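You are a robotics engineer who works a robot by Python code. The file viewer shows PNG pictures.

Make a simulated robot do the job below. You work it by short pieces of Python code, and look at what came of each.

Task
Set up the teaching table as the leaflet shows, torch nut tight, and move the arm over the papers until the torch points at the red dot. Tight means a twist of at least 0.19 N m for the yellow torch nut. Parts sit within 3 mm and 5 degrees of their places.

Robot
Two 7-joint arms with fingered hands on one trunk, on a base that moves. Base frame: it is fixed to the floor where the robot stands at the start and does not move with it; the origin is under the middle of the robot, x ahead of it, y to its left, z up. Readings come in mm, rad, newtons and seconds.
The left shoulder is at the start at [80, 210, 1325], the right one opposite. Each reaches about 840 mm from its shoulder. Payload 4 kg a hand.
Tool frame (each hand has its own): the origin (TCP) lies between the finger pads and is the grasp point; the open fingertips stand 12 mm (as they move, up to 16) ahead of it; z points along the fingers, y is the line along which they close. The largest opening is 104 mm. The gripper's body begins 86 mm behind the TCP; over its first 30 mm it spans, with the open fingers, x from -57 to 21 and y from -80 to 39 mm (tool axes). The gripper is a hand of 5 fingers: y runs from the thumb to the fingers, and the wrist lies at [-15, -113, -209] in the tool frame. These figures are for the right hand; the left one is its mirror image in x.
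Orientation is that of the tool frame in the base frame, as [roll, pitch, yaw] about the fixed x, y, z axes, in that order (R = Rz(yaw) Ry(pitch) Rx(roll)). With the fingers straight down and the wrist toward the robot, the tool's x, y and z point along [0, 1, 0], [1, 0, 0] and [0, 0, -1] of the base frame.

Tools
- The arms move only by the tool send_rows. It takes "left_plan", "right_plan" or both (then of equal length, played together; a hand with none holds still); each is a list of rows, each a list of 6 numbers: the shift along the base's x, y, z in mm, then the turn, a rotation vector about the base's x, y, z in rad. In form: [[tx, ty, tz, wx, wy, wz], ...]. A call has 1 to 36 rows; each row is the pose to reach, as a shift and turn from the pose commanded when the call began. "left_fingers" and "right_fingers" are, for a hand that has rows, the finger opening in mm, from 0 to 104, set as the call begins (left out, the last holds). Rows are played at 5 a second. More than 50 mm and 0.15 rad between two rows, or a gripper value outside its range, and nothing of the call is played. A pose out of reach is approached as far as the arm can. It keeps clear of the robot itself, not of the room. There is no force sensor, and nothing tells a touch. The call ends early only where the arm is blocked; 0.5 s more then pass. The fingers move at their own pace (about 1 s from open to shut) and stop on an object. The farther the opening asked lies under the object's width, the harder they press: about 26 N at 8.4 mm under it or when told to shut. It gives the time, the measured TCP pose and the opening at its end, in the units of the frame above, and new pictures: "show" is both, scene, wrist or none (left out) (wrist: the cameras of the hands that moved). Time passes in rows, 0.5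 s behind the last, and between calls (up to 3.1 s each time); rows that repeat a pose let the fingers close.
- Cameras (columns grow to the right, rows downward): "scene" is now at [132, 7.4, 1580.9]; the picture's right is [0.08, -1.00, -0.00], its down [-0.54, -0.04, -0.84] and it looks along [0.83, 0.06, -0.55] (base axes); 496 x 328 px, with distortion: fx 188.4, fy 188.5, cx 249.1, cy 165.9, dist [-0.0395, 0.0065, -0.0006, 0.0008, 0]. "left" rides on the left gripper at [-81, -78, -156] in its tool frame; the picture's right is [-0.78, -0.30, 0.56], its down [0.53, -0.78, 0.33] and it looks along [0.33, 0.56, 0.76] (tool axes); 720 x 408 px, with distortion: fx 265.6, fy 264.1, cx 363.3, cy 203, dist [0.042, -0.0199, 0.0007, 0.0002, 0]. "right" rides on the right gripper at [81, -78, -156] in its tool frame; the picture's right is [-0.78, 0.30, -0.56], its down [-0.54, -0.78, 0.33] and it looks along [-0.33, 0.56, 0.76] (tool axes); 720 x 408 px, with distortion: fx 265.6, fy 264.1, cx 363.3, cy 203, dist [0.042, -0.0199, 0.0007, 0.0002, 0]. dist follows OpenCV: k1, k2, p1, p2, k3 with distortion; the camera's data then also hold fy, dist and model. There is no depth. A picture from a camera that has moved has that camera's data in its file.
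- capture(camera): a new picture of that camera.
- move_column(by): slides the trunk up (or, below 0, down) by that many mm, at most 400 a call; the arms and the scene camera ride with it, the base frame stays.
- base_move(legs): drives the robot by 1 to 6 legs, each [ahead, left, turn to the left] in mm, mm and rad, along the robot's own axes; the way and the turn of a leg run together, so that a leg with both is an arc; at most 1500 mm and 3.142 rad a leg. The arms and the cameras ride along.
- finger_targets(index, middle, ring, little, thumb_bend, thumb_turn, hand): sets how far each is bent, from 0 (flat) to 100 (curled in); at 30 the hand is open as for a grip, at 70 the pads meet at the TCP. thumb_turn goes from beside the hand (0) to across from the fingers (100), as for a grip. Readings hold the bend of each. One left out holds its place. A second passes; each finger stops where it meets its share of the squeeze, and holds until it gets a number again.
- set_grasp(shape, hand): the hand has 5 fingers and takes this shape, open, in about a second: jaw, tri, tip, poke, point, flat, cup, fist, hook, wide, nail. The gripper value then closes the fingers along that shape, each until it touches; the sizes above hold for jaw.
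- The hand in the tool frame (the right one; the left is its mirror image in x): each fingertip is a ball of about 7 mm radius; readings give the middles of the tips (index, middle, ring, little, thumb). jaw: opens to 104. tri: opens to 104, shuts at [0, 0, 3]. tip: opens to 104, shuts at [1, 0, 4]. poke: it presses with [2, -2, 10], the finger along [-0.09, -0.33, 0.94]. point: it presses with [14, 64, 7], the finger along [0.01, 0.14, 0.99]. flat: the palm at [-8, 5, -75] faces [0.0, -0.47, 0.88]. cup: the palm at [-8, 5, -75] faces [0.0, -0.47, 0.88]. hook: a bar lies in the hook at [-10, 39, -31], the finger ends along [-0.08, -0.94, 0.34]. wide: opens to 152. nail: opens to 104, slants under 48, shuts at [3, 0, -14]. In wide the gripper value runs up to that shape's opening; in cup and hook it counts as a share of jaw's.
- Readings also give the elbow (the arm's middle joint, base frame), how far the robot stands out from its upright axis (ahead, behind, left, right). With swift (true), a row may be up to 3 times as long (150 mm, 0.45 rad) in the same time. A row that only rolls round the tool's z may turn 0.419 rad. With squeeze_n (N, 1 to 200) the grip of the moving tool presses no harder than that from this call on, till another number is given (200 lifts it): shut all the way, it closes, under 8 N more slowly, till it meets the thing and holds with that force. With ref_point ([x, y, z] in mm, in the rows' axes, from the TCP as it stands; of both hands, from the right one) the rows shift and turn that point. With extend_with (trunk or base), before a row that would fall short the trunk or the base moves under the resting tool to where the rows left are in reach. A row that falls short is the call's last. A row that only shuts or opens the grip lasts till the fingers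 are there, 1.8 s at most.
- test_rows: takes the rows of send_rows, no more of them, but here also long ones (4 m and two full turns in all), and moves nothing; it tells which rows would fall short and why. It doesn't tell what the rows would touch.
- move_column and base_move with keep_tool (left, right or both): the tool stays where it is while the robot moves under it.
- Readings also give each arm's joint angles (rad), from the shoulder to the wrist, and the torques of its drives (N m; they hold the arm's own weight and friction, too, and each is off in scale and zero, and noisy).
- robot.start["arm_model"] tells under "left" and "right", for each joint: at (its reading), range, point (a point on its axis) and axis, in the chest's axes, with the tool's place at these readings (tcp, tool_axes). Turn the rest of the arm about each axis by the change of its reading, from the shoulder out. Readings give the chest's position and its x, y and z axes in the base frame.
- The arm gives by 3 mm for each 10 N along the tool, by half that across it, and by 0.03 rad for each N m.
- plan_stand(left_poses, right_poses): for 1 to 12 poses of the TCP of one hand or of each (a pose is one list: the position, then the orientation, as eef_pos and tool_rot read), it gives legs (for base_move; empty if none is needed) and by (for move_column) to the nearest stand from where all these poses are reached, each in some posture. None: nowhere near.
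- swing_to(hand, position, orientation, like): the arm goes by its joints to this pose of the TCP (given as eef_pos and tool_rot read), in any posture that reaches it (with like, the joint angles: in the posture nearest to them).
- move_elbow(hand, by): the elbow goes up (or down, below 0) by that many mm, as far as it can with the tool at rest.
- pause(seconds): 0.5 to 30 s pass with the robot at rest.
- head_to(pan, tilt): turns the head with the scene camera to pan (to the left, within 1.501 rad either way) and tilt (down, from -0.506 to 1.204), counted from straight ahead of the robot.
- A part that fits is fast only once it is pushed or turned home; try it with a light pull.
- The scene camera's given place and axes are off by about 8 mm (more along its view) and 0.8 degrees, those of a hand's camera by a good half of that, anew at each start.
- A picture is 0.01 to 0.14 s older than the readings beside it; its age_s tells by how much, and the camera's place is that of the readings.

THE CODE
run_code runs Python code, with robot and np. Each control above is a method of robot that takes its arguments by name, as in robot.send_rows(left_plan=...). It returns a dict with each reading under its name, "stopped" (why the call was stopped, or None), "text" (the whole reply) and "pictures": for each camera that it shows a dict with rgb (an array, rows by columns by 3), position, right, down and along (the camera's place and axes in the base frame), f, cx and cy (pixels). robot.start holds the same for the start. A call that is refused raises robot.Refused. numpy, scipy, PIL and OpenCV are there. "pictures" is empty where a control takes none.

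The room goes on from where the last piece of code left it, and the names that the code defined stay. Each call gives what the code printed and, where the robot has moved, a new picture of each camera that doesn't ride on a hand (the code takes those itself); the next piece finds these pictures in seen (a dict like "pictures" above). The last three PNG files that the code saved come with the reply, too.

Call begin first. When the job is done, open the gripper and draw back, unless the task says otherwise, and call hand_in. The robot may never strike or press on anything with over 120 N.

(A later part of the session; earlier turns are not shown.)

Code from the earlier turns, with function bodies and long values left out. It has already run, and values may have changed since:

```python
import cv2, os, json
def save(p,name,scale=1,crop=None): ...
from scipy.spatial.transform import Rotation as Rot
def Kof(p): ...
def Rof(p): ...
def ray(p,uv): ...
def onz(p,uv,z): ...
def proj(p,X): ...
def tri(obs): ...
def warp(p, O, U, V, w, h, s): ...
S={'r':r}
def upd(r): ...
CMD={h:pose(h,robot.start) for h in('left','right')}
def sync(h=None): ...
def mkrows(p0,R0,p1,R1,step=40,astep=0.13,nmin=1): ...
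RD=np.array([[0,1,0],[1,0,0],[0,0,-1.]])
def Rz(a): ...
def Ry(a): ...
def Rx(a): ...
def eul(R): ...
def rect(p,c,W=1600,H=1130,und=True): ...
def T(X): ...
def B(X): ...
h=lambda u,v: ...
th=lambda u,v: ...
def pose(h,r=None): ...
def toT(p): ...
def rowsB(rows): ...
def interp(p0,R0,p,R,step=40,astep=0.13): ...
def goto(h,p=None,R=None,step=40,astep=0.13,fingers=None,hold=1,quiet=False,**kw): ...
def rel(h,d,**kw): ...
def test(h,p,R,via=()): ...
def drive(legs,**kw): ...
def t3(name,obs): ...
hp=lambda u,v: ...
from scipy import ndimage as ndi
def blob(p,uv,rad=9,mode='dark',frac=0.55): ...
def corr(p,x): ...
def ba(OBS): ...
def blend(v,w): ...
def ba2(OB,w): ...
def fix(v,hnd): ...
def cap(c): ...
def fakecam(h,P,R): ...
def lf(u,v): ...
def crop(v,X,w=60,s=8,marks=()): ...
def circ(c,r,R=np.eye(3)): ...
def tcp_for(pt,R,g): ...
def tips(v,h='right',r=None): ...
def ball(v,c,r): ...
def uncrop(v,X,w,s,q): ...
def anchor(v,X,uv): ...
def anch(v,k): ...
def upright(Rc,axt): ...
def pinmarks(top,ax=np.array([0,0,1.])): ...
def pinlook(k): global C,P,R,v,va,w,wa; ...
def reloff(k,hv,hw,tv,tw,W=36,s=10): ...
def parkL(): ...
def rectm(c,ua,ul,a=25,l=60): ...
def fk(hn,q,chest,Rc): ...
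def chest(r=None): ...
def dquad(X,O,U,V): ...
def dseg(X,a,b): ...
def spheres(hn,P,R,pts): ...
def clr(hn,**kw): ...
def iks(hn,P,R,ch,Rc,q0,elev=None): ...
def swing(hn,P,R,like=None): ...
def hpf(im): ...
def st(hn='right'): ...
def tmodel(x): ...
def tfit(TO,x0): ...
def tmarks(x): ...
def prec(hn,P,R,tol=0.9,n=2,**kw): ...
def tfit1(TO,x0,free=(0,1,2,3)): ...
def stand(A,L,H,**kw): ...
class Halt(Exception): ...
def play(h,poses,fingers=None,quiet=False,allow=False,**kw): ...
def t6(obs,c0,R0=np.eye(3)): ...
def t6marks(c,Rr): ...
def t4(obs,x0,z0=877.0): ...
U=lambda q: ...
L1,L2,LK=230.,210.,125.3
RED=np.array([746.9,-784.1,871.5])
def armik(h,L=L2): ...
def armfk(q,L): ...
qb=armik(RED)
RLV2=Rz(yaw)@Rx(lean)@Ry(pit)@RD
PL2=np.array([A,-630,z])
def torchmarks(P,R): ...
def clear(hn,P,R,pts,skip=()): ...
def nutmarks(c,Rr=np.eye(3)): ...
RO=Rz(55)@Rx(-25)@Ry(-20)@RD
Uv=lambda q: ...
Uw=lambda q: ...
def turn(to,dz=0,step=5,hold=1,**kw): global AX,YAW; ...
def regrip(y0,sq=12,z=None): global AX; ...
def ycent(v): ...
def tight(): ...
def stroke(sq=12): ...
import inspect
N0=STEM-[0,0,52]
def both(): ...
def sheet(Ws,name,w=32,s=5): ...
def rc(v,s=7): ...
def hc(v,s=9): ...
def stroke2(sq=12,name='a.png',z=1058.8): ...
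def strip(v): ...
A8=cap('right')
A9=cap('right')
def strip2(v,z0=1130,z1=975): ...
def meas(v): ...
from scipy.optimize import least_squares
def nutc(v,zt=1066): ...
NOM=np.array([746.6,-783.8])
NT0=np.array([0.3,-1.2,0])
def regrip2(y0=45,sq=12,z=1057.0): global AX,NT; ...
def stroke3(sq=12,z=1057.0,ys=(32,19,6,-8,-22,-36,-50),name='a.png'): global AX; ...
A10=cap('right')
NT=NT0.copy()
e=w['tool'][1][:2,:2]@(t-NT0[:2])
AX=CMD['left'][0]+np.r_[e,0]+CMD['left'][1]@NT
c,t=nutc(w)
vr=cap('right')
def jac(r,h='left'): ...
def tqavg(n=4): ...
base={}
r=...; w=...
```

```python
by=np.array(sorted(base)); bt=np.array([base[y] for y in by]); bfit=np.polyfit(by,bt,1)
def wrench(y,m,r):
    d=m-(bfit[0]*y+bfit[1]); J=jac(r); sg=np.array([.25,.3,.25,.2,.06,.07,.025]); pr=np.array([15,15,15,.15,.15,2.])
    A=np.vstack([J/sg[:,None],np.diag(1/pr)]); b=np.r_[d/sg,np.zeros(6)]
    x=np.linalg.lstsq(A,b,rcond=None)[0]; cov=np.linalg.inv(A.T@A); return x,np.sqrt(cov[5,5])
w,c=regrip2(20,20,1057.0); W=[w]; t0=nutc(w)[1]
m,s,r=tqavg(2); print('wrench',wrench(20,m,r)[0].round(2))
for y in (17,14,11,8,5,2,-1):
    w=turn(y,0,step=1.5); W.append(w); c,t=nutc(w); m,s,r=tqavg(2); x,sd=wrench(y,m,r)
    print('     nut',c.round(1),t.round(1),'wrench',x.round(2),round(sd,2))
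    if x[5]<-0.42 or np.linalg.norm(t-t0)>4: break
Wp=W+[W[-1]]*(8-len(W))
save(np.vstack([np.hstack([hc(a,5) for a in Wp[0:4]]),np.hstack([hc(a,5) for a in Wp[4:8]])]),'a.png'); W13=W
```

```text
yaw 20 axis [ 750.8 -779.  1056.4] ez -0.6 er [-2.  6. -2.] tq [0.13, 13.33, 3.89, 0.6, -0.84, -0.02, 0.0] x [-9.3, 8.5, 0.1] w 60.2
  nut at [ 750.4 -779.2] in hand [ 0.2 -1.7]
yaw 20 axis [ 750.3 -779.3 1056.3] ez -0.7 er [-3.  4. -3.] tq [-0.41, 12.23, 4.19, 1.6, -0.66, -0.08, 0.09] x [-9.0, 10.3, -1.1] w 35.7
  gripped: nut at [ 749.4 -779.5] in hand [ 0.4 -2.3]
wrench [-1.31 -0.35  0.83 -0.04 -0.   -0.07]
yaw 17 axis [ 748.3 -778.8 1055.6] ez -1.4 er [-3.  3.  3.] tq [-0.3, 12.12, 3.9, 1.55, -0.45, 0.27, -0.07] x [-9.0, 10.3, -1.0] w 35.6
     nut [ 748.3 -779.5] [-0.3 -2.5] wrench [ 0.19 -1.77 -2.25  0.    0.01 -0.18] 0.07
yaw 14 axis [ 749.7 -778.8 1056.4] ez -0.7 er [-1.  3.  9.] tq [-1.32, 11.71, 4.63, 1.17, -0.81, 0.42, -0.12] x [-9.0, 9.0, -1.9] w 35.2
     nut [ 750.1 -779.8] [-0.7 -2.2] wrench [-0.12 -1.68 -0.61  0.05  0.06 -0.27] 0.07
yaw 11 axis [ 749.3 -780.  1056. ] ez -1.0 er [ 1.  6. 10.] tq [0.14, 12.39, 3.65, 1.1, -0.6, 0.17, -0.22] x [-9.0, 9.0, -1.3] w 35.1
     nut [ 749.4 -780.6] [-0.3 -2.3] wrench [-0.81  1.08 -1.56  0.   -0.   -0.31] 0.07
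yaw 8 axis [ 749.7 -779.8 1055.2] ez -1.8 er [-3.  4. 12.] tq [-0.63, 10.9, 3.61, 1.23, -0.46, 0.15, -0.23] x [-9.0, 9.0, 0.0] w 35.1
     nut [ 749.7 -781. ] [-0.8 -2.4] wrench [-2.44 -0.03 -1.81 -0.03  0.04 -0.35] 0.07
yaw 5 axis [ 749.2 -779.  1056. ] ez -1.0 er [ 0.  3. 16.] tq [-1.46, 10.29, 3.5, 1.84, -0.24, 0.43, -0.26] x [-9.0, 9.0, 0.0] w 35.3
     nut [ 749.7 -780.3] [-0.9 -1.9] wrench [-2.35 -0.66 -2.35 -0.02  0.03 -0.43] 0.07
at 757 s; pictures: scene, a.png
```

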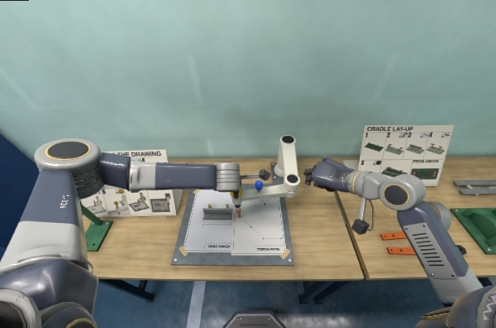

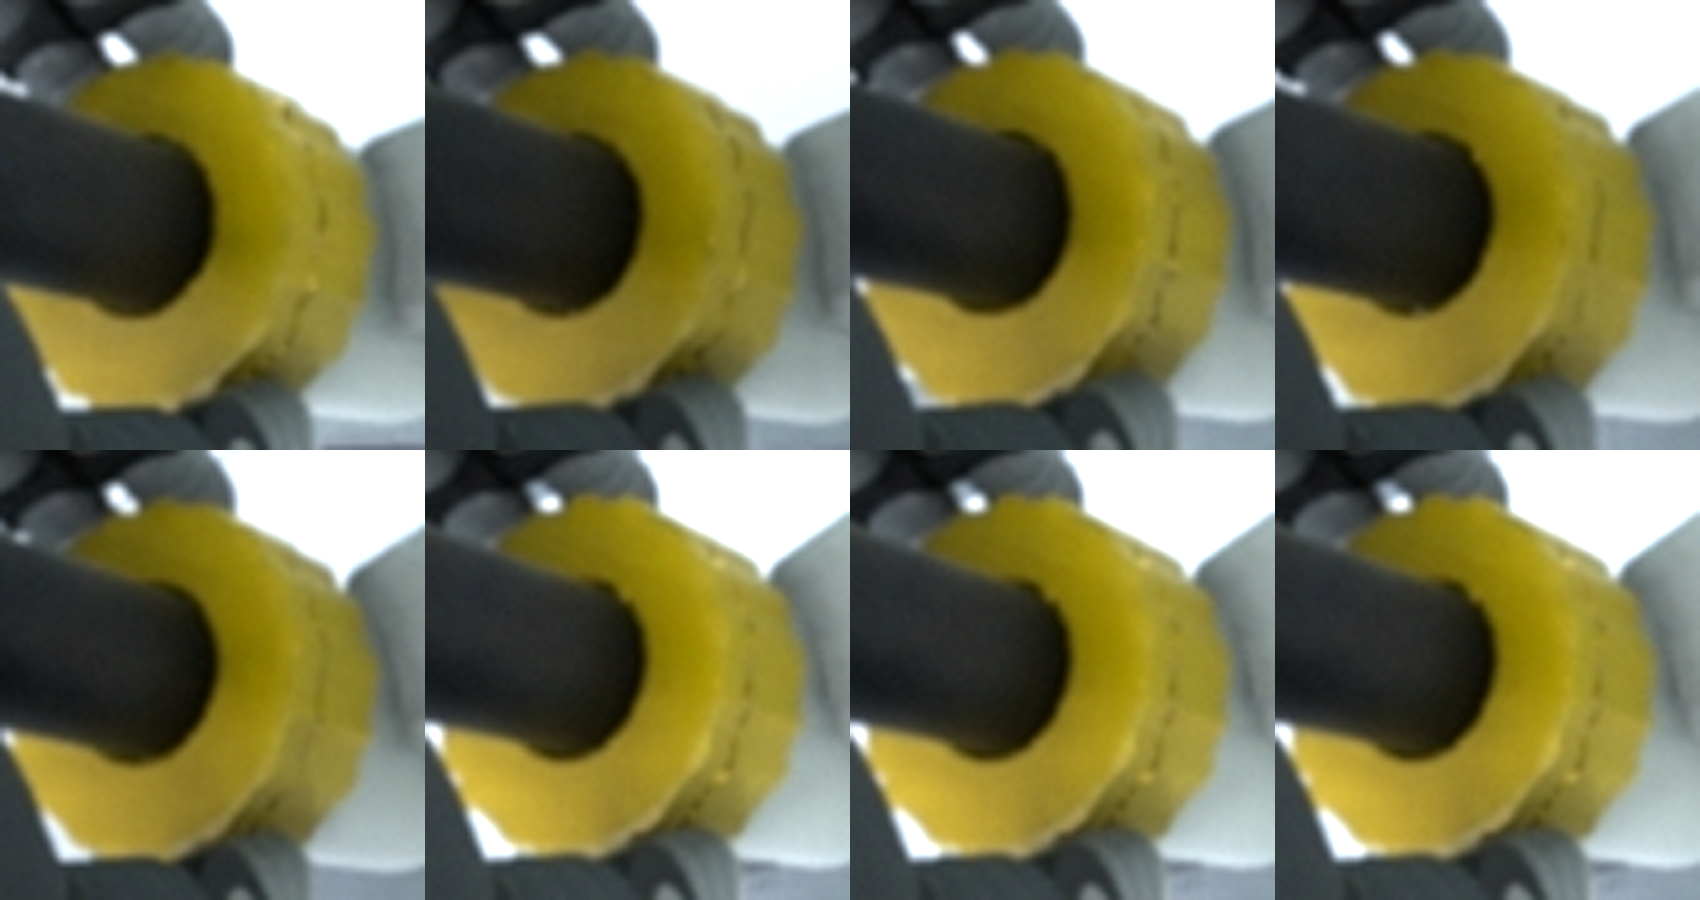

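```python
goto('left',fingers=64,hold=5,quiet=True)
w=turn(5,hold=1); print(nutc(w))
rel('left',[0,0,95],step=15,quiet=True)
vl=cap('left'); vr=cap('right')
save(vl,'a.png',1.5); save(vr,'b.png',1.5)
print(PL2,RLV2.round(2)); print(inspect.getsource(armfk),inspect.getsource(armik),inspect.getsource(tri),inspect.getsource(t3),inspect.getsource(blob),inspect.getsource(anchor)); print(qb,LK)
```

```text
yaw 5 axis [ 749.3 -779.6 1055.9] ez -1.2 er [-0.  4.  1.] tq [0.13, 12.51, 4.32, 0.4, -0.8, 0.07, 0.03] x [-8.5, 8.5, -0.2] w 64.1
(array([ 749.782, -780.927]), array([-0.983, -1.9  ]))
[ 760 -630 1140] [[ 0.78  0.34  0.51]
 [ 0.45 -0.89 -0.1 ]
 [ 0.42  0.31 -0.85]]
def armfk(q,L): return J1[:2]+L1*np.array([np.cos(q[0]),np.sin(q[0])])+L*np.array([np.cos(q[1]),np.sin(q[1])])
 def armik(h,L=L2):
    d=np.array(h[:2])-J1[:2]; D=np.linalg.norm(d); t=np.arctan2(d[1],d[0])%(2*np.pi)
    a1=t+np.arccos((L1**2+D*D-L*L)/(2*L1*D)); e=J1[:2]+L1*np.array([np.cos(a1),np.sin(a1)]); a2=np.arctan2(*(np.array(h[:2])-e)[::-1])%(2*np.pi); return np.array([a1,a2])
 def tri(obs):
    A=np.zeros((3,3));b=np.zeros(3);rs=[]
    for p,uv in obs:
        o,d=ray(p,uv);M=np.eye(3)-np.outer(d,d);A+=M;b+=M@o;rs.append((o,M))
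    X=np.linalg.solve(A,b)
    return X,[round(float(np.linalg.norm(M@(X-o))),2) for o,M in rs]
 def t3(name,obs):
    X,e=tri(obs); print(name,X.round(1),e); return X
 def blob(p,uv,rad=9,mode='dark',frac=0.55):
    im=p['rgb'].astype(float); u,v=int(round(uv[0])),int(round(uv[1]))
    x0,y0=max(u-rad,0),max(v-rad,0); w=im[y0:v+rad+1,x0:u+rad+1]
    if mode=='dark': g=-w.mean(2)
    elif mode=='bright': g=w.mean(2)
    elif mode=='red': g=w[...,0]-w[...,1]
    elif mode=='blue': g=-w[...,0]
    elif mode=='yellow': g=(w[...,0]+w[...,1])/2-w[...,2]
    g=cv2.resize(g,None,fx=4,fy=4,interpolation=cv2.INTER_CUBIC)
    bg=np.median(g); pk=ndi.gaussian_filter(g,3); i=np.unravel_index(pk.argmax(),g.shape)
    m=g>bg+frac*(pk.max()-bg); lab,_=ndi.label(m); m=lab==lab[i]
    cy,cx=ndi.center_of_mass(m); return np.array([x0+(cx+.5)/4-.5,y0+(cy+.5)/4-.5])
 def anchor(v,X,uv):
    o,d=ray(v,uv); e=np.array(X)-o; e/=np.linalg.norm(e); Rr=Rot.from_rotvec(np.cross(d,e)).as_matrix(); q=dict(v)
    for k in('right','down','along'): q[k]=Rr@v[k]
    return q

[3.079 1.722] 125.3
at 762 s; pictures: scene, a.png, b.png
```

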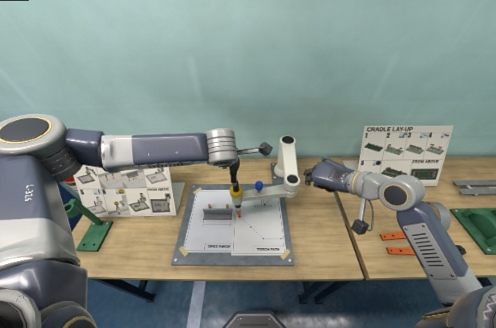

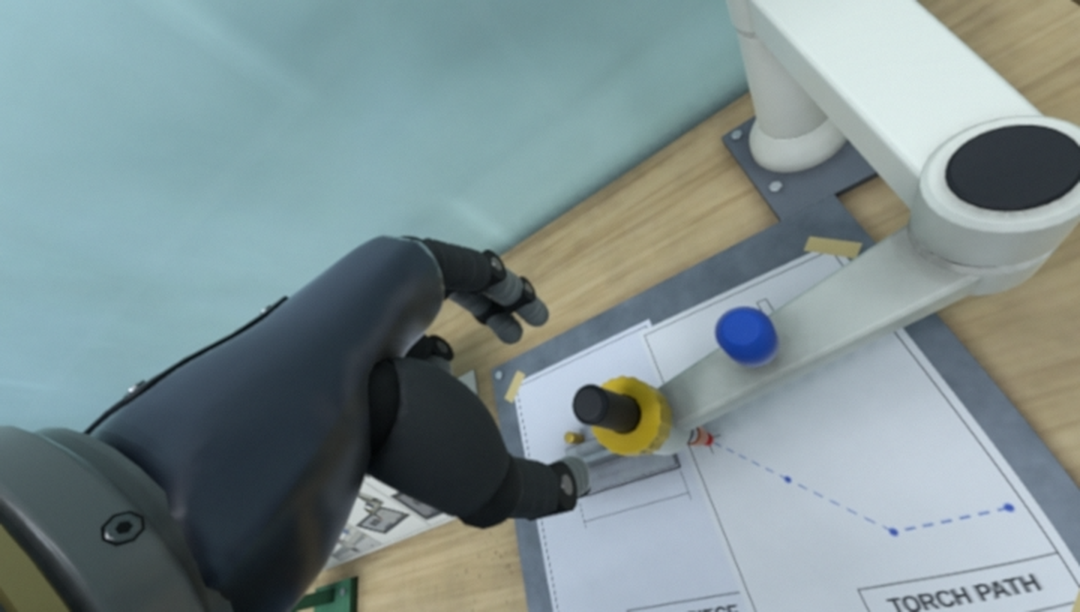

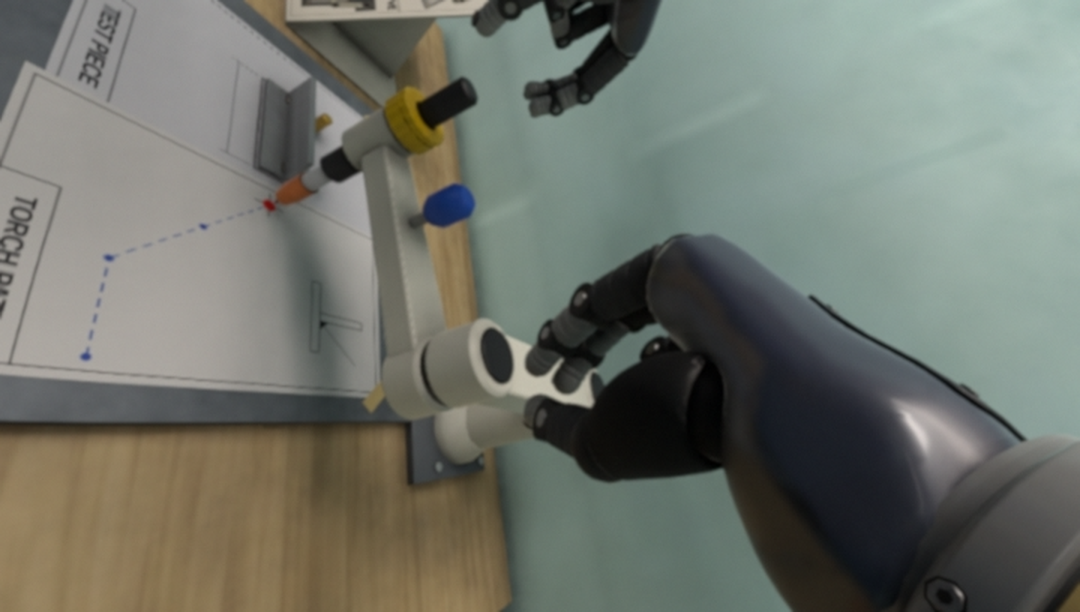

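```python
print(st('left'))
goto('left',[750,-740,1185],step=25,quiet=True)
goto('left',[760,-630,1180],RLV2,step=25,astep=0.1,quiet=True)
goto('left',PL2,RLV2,step=20,hold=2,quiet=True)
vl=cap('left'); vr=cap('right')
ax_=np.array([RED,RED+[0,0,120]])
save(np.hstack([crop(v,RED+[0,0,25],36,10,[ax_,RED]) for v in(vl,vr)]),'a.png'); save(vl,'b.png',1.5)
print(vl['position'],vr['position'])
```

```text
elbow [ 565. -488. 1427.] [ 0.42  1.7  -1.77  1.7   1.01 -1.27  1.52] trunk 1386.4 {'leaflet': (254, 'hand'), 'wall': (307, 'hand'), 'table': (309, 'hand'), 'stand': (417, 'elbow'), 'torch': (86, 'hand'), 'knob': (126, 'hand'), 'tarm': (147, 'hand')}
None
[ 591.4   -588.672 1211.222] [  533.698 -1059.586  1222.636]
at 769 s; pictures: scene, a.png, b.png
```

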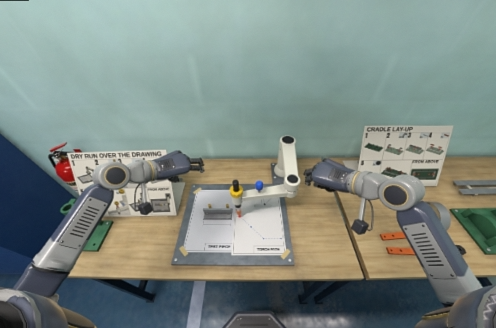

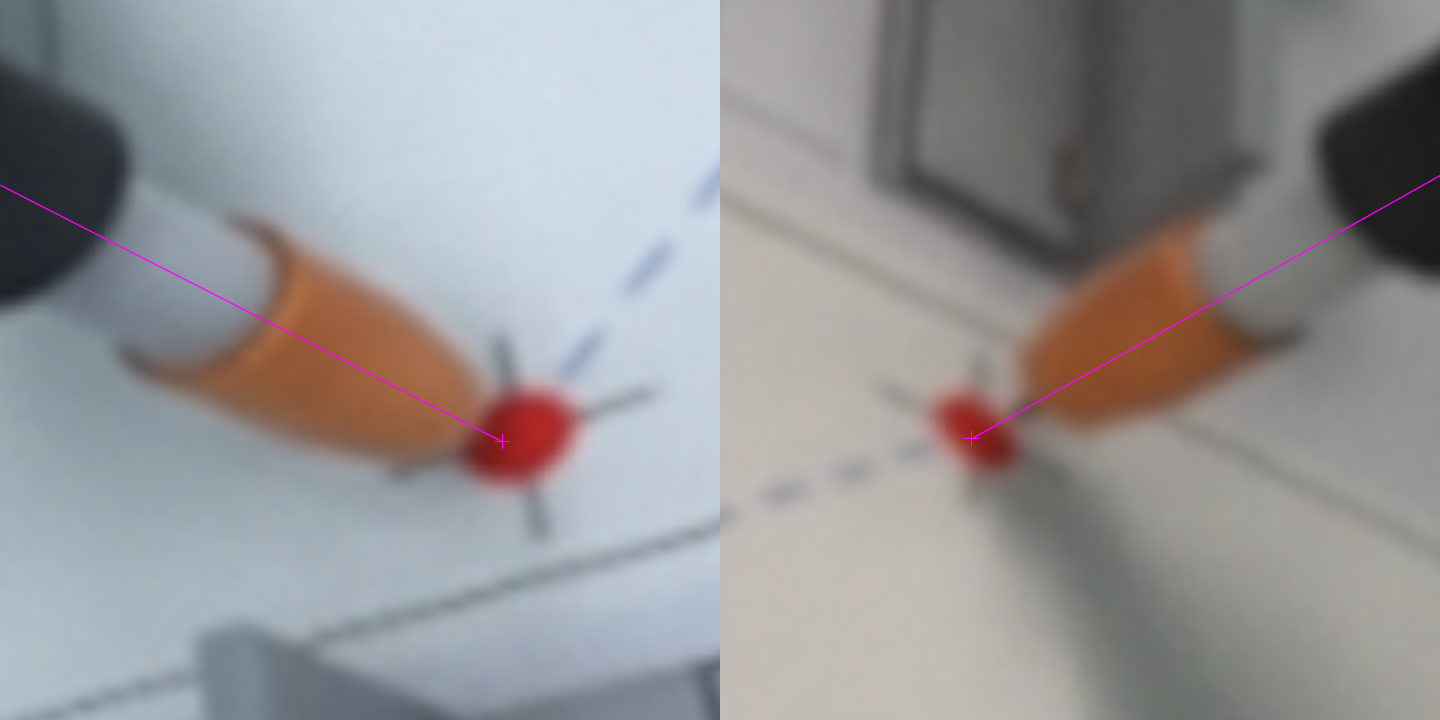

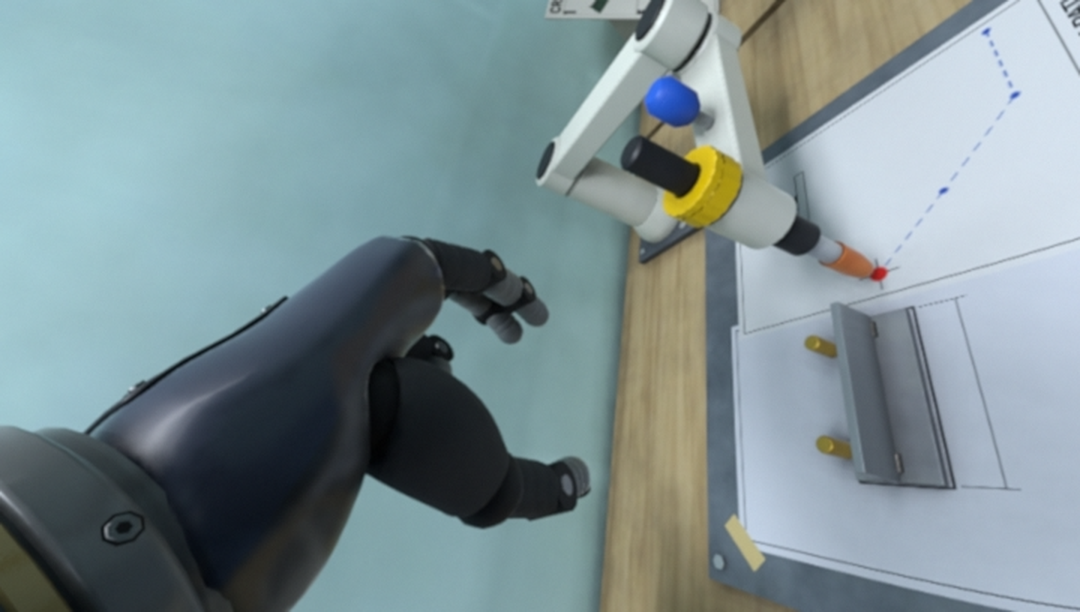

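```python
def dotc(v):
    uv=proj(v,RED)[0]; x0,y0=int(uv[0])-10,int(uv[1])-10
    im=cv2.resize(v['rgb'][y0:y0+21,x0:x0+21],None,fx=8,fy=8,interpolation=cv2.INTER_CUBIC).astype(float)
    rg=(im[...,0]-im[...,1])/(im[...,0]+im[...,1]+1); gb=(im[...,1]-im[...,2])/(im[...,1]+im[...,2]+1)
    m=(rg>0.25)&(gb<0.09); m=ndi.binary_opening(m,iterations=5); lab,n=ndi.label(m); m=lab==(np.argmax(ndi.sum(m,lab,range(1,n+1)))+1)
    cy,cx=ndi.center_of_mass(m); return np.array([x0+(cx+.5)/8-.5,y0+(cy+.5)/8-.5])
def lat(v,zs=(905,910,915,920)):
    d=v['position'][:2]-RED[:2]; d/=np.linalg.norm(d); t=np.array([-d[1],d[0]]); out=[]
    im=v['rgb'].astype(np.float32); o=(im[...,0]-im[...,2])/(im[...,0]+im[...,2]+1)
    for z in zs:
        ts=np.arange(-25,25,.1); X=np.c_[RED[0]+ts*t[0],RED[1]+ts*t[1],np.full(len(ts),z)]
        uv=proj(v,X).astype(np.float32); s=cv2.remap(im[...,0]-im[...,2],uv[:,:1].copy(),uv[:,1:].copy(),cv2.INTER_LINEAR)[:,0]
        bg=(s[:30].mean()+s[-30:].mean())/2; m=s>(bg+np.percentile(s,88))/2; out.append((ts[m].min()+ts[m].max())/2)
    return t,np.array(out)
def tipoff(vs,name='a.png'):
    A=[];b=[];va=[]
    for v in vs:
        q=anchor(v,RED,dotc(v)); va.append(q); t,o=lat(q); print(t.round(2),o.round(1)); A.append(t); b.append(np.median(o))
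    e=np.linalg.lstsq(np.array(A),np.array(b),rcond=None)[0]; print('offset',e.round(1))
    E=np.r_[e,0]; save(np.hstack([crop(v,RED+[0,0,25],36,10,[ax_+E,RED]) for v in va]),name); return e
e=tipoff([vl,vr])
```

```text
[-0.78 -0.62] [-2.1 -2.1 -2.1 -2.3]
[ 0.79 -0.61] [-0.2 -0.3 -0.4 -0.6]
offset [1.1 2.1]
at 769 s; pictures: a.png
```

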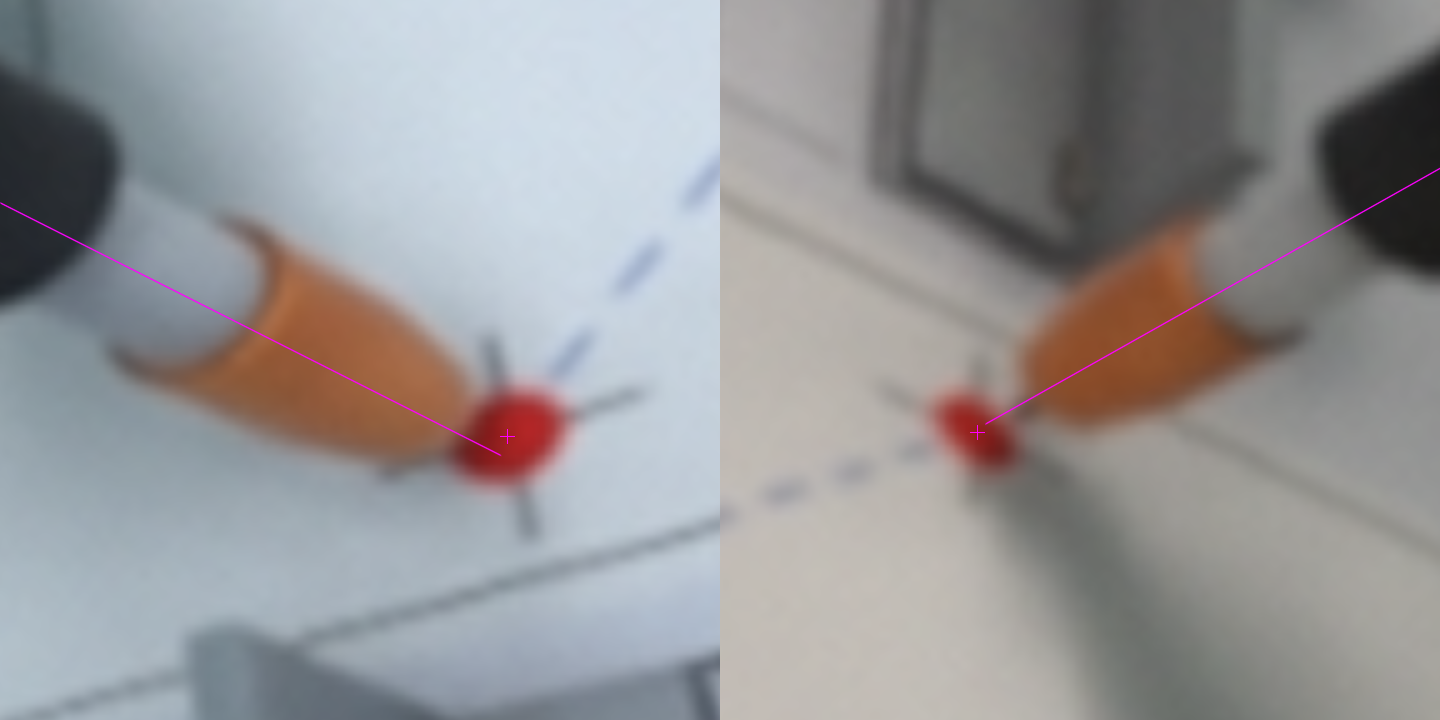

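```python
Hc=RED[:2]+e; Kc=armfk(armik(Hc),LK); Kt=armfk(armik(RED),LK); print(Kc,Kt,armfk(qb,LK))
RK=Rz(-19)@RD
goto('right',[705,-1000,1200],step=25,quiet=True)
goto('right',[Kc[0],Kc[1],1185],RK,step=25,astep=0.1,fingers=50,quiet=True); st('right')
v=prec('right',[Kc[0],Kc[1],1125],RK,step=20,quiet=True); st('right')
vl=cap('left')
K3=np.r_[Kc,1088]
save(np.hstack([crop(v,K3,90,4,[K3,circ(K3,14)] ),crop(vl,K3,90,4,[K3])]),'a.png'); print(S['r']['right_fingertips'])
```

```text
[ 760.374 -865.818] [ 759.667 -867.832] [ 759.667 -867.832]
  elbow [  557. -1074.  1234.] [ 0.04  1.07 -0.92  1.53  0.26 -1.93  1.15] trunk 1387.3 {'leaflet': (367, 'cam'), 'wall': (296, 'hand'), 'table': (292, 'elbow'), 'stand': (600, 'cam'), 'torch': (137, 'hand'), 'knob': (134, 'hand'), 'tarm': (141, 'hand')}
  prec err [-0.3  0.6  0.2]
  elbow [  532. -1088.  1196.] [ 0.1   0.94 -1.    1.53  0.18 -1.82  1.18] trunk 1387.1 {'leaflet': (341, 'cam'), 'wall': (297, 'hand'), 'table': (259, 'elbow'), 'stand': (579, 'cam'), 'torch': (87, 'hand'), 'knob': (80, 'hand'), 'tarm': (85, 'hand')}
[[8.1, 32.1, 3.7], [-9.6, 31.7, 4.3], [-24.7, -7.7, -54.2], [-36.0, -8.7, -61.4], [0.1, -32.2, 3.3]]
at 777 s; pictures: scene, a.png
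```

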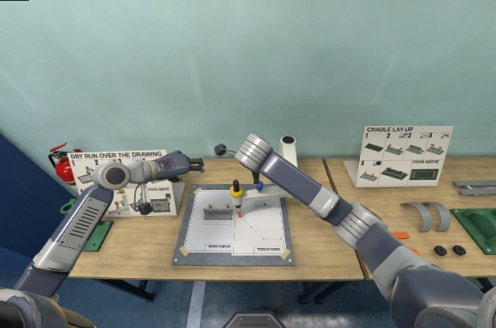

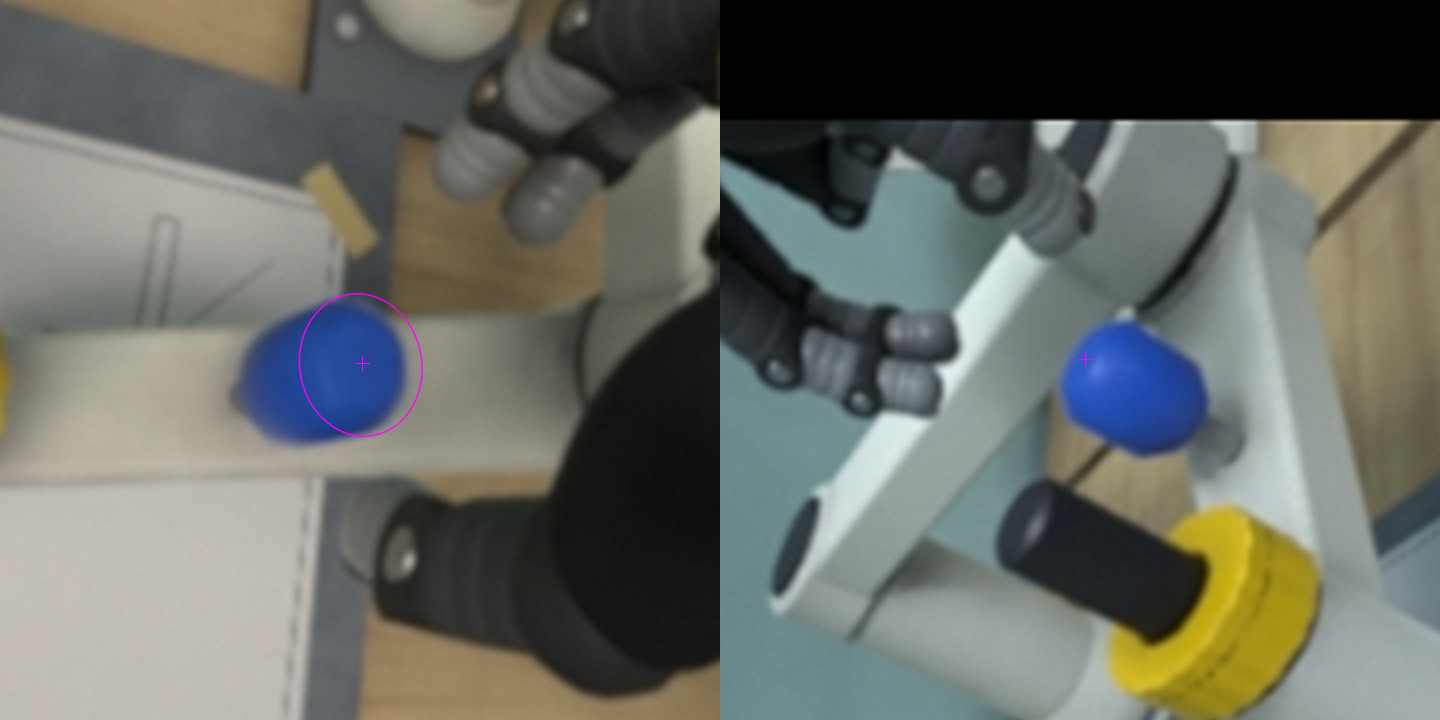

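```python
v=prec('right',[Kc[0],Kc[1],1073.5],RK,step=12,quiet=True)
r=goto('right',fingers=0,squeeze_n=18,hold=6,quiet=True); print(r['right_grip_width'])
vl=cap('left'); vr=cap('right'); print(vr['position'])
save(vr,'b.png',1.5)
e=tipoff([vl,vr])
```

```text
prec err [ 0.6 -0.5  1. ]
15.6
[ 719.504 -763.207 1226.601]
[-0.79 -0.62] [-1.8 -1.8 -1.9 -2. ]
Traceback (most recent call last):
  File "code140", line 5, in <module>
    e=tipoff([vl,vr])
  File "code138", line 18, in tipoff
    q=anchor(v,RED,dotc(v)); va.append(q); t,o=lat(q); print(t.round(2),o.round(1)); A.append(t); b.append(np.median(o))
                   ~~~~^^^
  File "code138", line 5, in dotc
    m=(rg>0.25)&(gb<0.09); m=ndi.binary_opening(m,iterations=5); lab,n=ndi.label(m); m=lab==(np.argmax(ndi.sum(m,lab,range(1,n+1)))+1)
                                                                                             ~~~~~~~~~^^^^^^^^^^^^^^^^^^^^^^^^^^^^^
ValueError: attempt to get argmax of an empty sequence
at 782 s; pictures: scene, b.png
```

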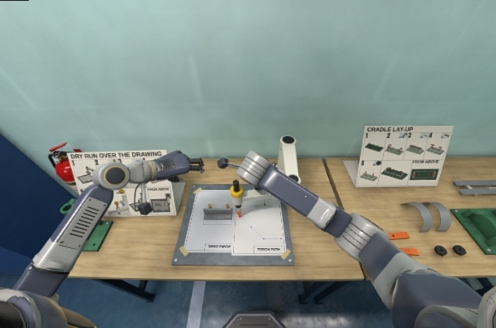

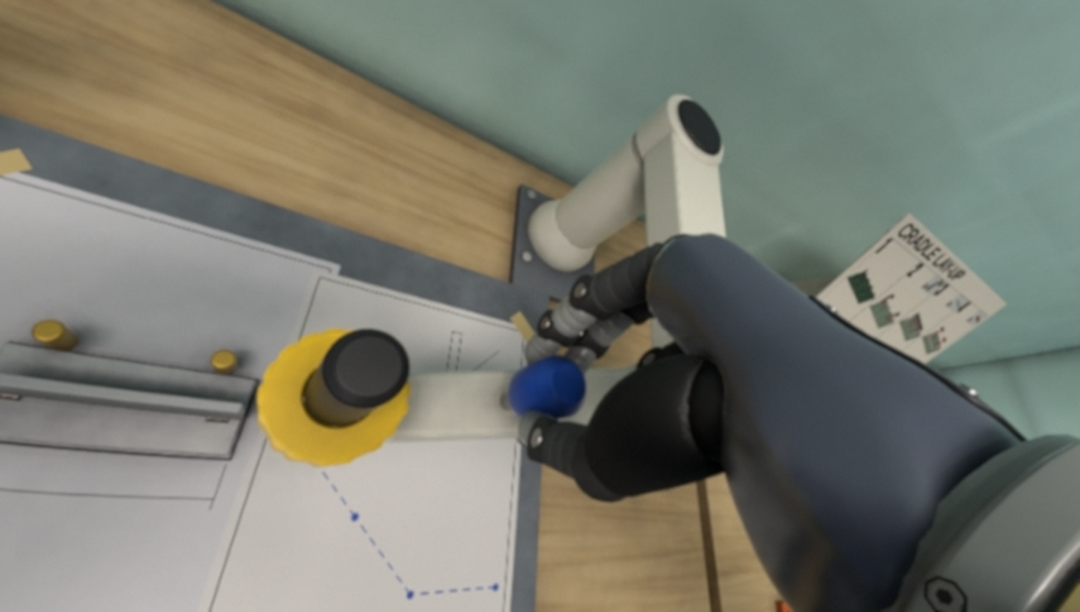

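```python
def nozc(v):
    q=anchor(v,RED,dotc(v)); uv=proj(q,RED+[0,0,38])[0]; x0,y0=int(uv[0])-24,int(uv[1])-24
    im=cv2.resize(v['rgb'][y0:y0+48,x0:x0+48],None,fx=6,fy=6,interpolation=cv2.INTER_CUBIC).astype(float)
    gb=(im[...,1]-im[...,2])/(im[...,1]+im[...,2]+1); rb=(im[...,0]-im[...,2])/(im[...,0]+im[...,2]+1)
    m=(gb>0.08)&(rb>0.12); m=ndi.binary_opening(m,iterations=4); lab,n=ndi.label(m); m=lab==(np.argmax(ndi.sum(m,lab,range(1,n+1)))+1)
    cy,cx=ndi.center_of_mass(m); p1=onz(q,np.array([x0+(cx+.5)/6-.5,y0+(cy+.5)/6-.5]),905)
    uv=proj(q,RED+[0,0,185])[0]; x0,y0=int(uv[0])-40,int(uv[1])-40
    im=cv2.resize(v['rgb'][y0:y0+80,x0:x0+80],None,fx=4,fy=4,interpolation=cv2.INTER_CUBIC).astype(float)
    m=(im[...,0]-im[...,2])/(im[...,0]+im[...,2]+10)>0.35; lab,n=ndi.label(m); m=lab==(np.argmax(ndi.sum(m,lab,range(1,n+1)))+1)
    cy,cx=ndi.center_of_mass(m); p2=onz(q,np.array([x0+(cx+.5)/4-.5,y0+(cy+.5)/4-.5]),1056)
    return np.ravel(p1)[:2],np.ravel(p2)[:2],np.median(lat(q)[1])
ref=nozc(vl); print(ref)
rel('right',np.r_[(Kt-Kc)*1.2,0],step=1,hold=3,quiet=True)
v2=cap('left'); n2=nozc(v2); print([np.round(a-b,1) for a,b in zip(n2,ref)],n2[2])
```

```text
(array([ 746.358, -780.519]), array([ 743.232, -777.223]), np.float64(-1.8999999999996717))
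[array([-2.1, -2.2]), array([-2.1, -2.4]), np.float64(3.1)] 1.2250000000003727
at 784 s; pictures: scene
```

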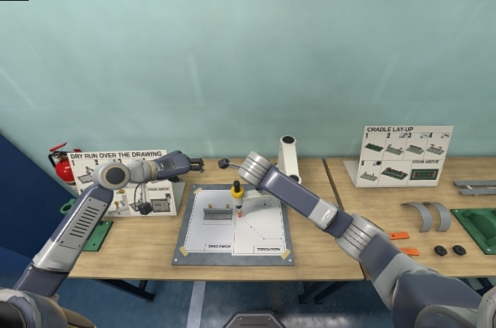

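```python
def chk():
    v2=cap('left'); n2=nozc(v2); d=(n2[0]-ref[0]+n2[1]-ref[1])/2+np.array([0.95,1.85]); print('est offset',d.round(1),'lat %.1f'%n2[2]); return d
d=chk()
for i in range(3):
    if np.linalg.norm(d)<0.6: break
    sh=Kt-armfk(armik(RED[:2]+d),LK); rel('right',np.r_[sh*0.8,0],step=1,hold=3,quiet=True); d=chk()
goto('right',fingers=50,hold=6,quiet=True); d=chk()
```

```text
est offset [-1.1 -0.5] lat 1.2
est offset [-1.3 -0.7] lat 1.5
est offset [-1.3 -0.7] lat 1.6
est offset [-0.6 -0.6] lat 0.9
est offset [-0.5 -0.6] lat 0.8
at 789 s; pictures: scene
```

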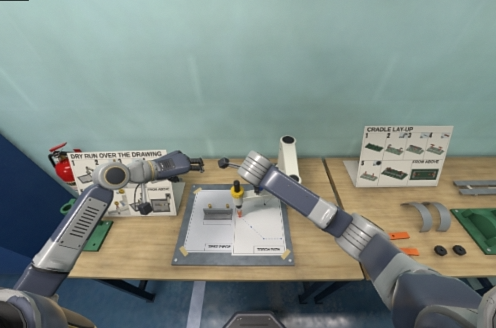

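```python
rel('right',[0,0,110],step=15,quiet=True)
goto('right',[705,-1000,1200],RO,step=25,astep=0.1,quiet=True)
goto('right',[705,-1035,1150],RO,step=20,hold=2,quiet=True); st('right')
vl=cap('left'); vr=cap('right'); e=tipoff([vl,vr]); save(vl,'b.png',1.5); save(vr,'c.png',1.5)
```

```text
elbow [  307. -1253.  1169.] [ 1.44  0.76 -1.41  2.    1.21 -0.98 -0.9 ] trunk 1384.9 {'leaflet': (518, 'hand'), 'wall': (378, 'hand'), 'table': (298, 'hand'), 'stand': (779, 'hand'), 'torch': (200, 'hand'), 'knob': (149, 'hand'), 'tarm': (114, 'hand')}
[-0.78 -0.62] [1.  1.  0.9 0.9]
[ 0.79 -0.61] [ 0.1 -0.1 -0.3 -0.8]
offset [-0.7 -0.6]
at 797 s; pictures: scene, a.png, b.png, c.png
```

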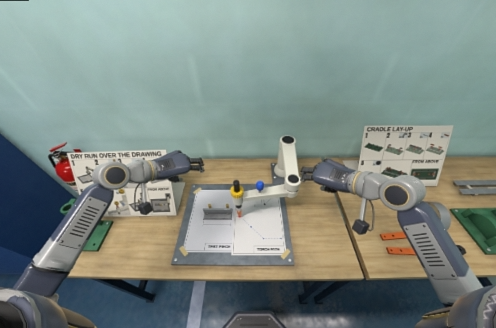

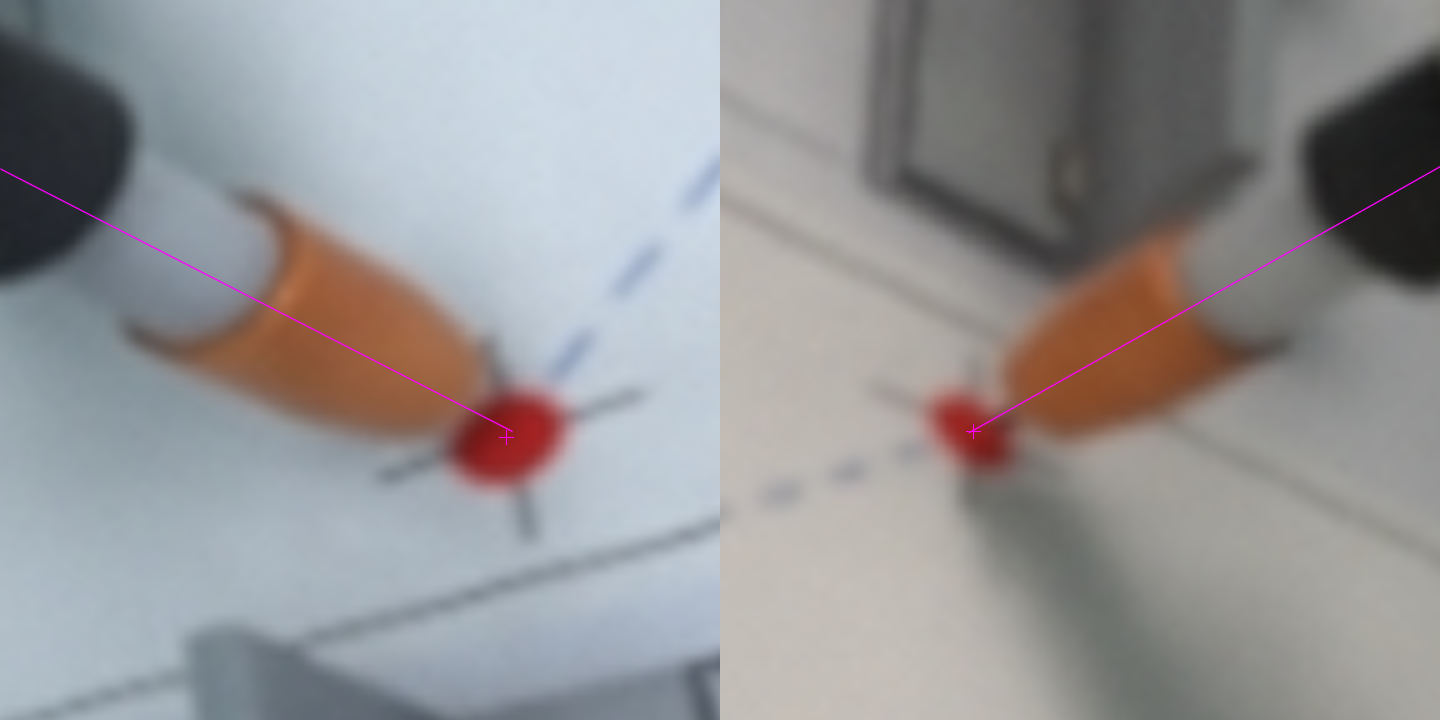

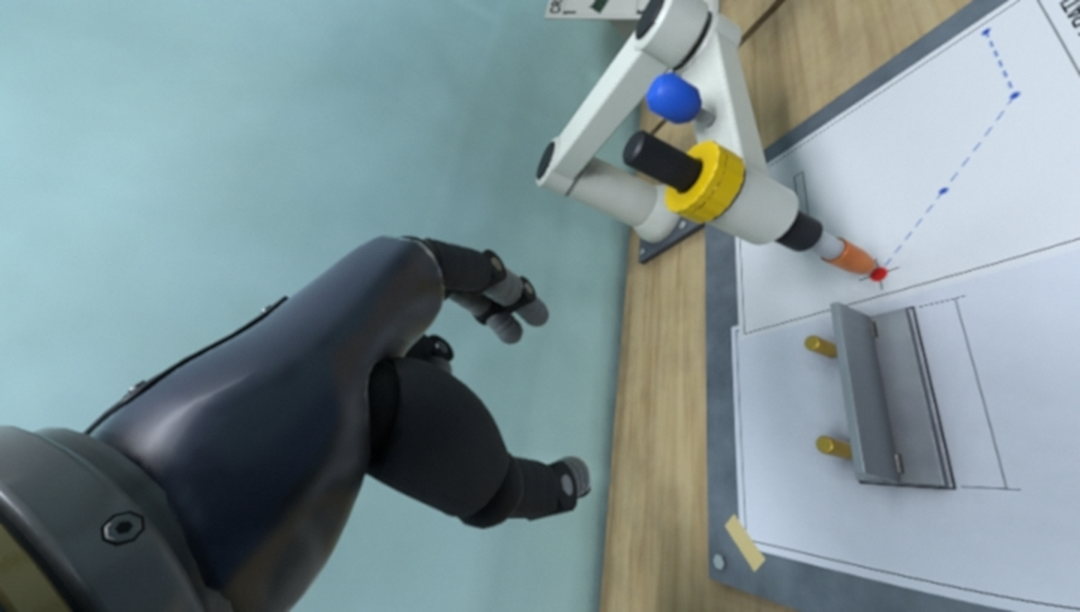

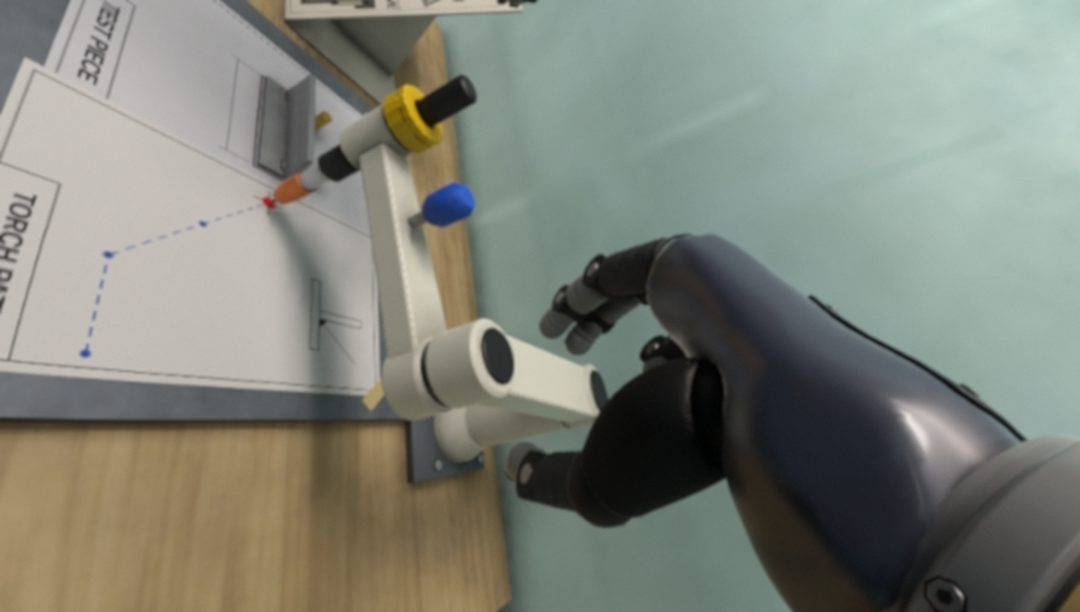

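```python
goto('left',[700,-600,1230],step=25,fingers=90,quiet=True)
goto('right',[660,-1070,1220],step=25,fingers=90,quiet=True)
Lc=np.array([830,-290,1000.]); best=[]
def scan(n,v):
    try:
        if isinstance(v,dict) and 'rgb' in v and 'position' in v and v['rgb'].shape[1]==720:
            d=Lc-v['position']; D=np.linalg.norm(d); c=d@v['along']/D
            if c>0.8 and d[0]>100: best.append((round(D),round(c,2),n))
    except Exception: pass
for n,v in list(globals().items()):
    scan(n,v)
    if isinstance(v,(list,tuple)):
        for i,u in enumerate(v): scan(f'{n}[{i}]',u)
    if isinstance(v,dict) and 'rgb' not in v:
        for k,u in list(v.items()): scan(f'{n}[{k!r}]',u)
print(sorted(best)[:12])
for i,b in enumerate(sorted(best)[:2]): save(eval(b[2]),f'l{i}.png',2)
```

```text
[(287, np.float64(1.0), 'l5'), (334, np.float64(0.93), 'PV2[0]'), (334, np.float64(0.93), 'PV[1]'), (373, np.float64(0.84), 'w3'), (373, np.float64(0.84), 'w4'), (374, np.float64(0.84), 'PV2[1]'), (374, np.float64(0.84), 'PV[2]'), (399, np.float64(0.86), 'w5'), (410, np.float64(0.83), 'PV2[4]'), (410, np.float64(0.87), 'w2'), (449, np.float64(0.9), 'l1'), (459, np.float64(0.88), 'w6')]
at 800 s; pictures: scene, l0.png, l1.png
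```

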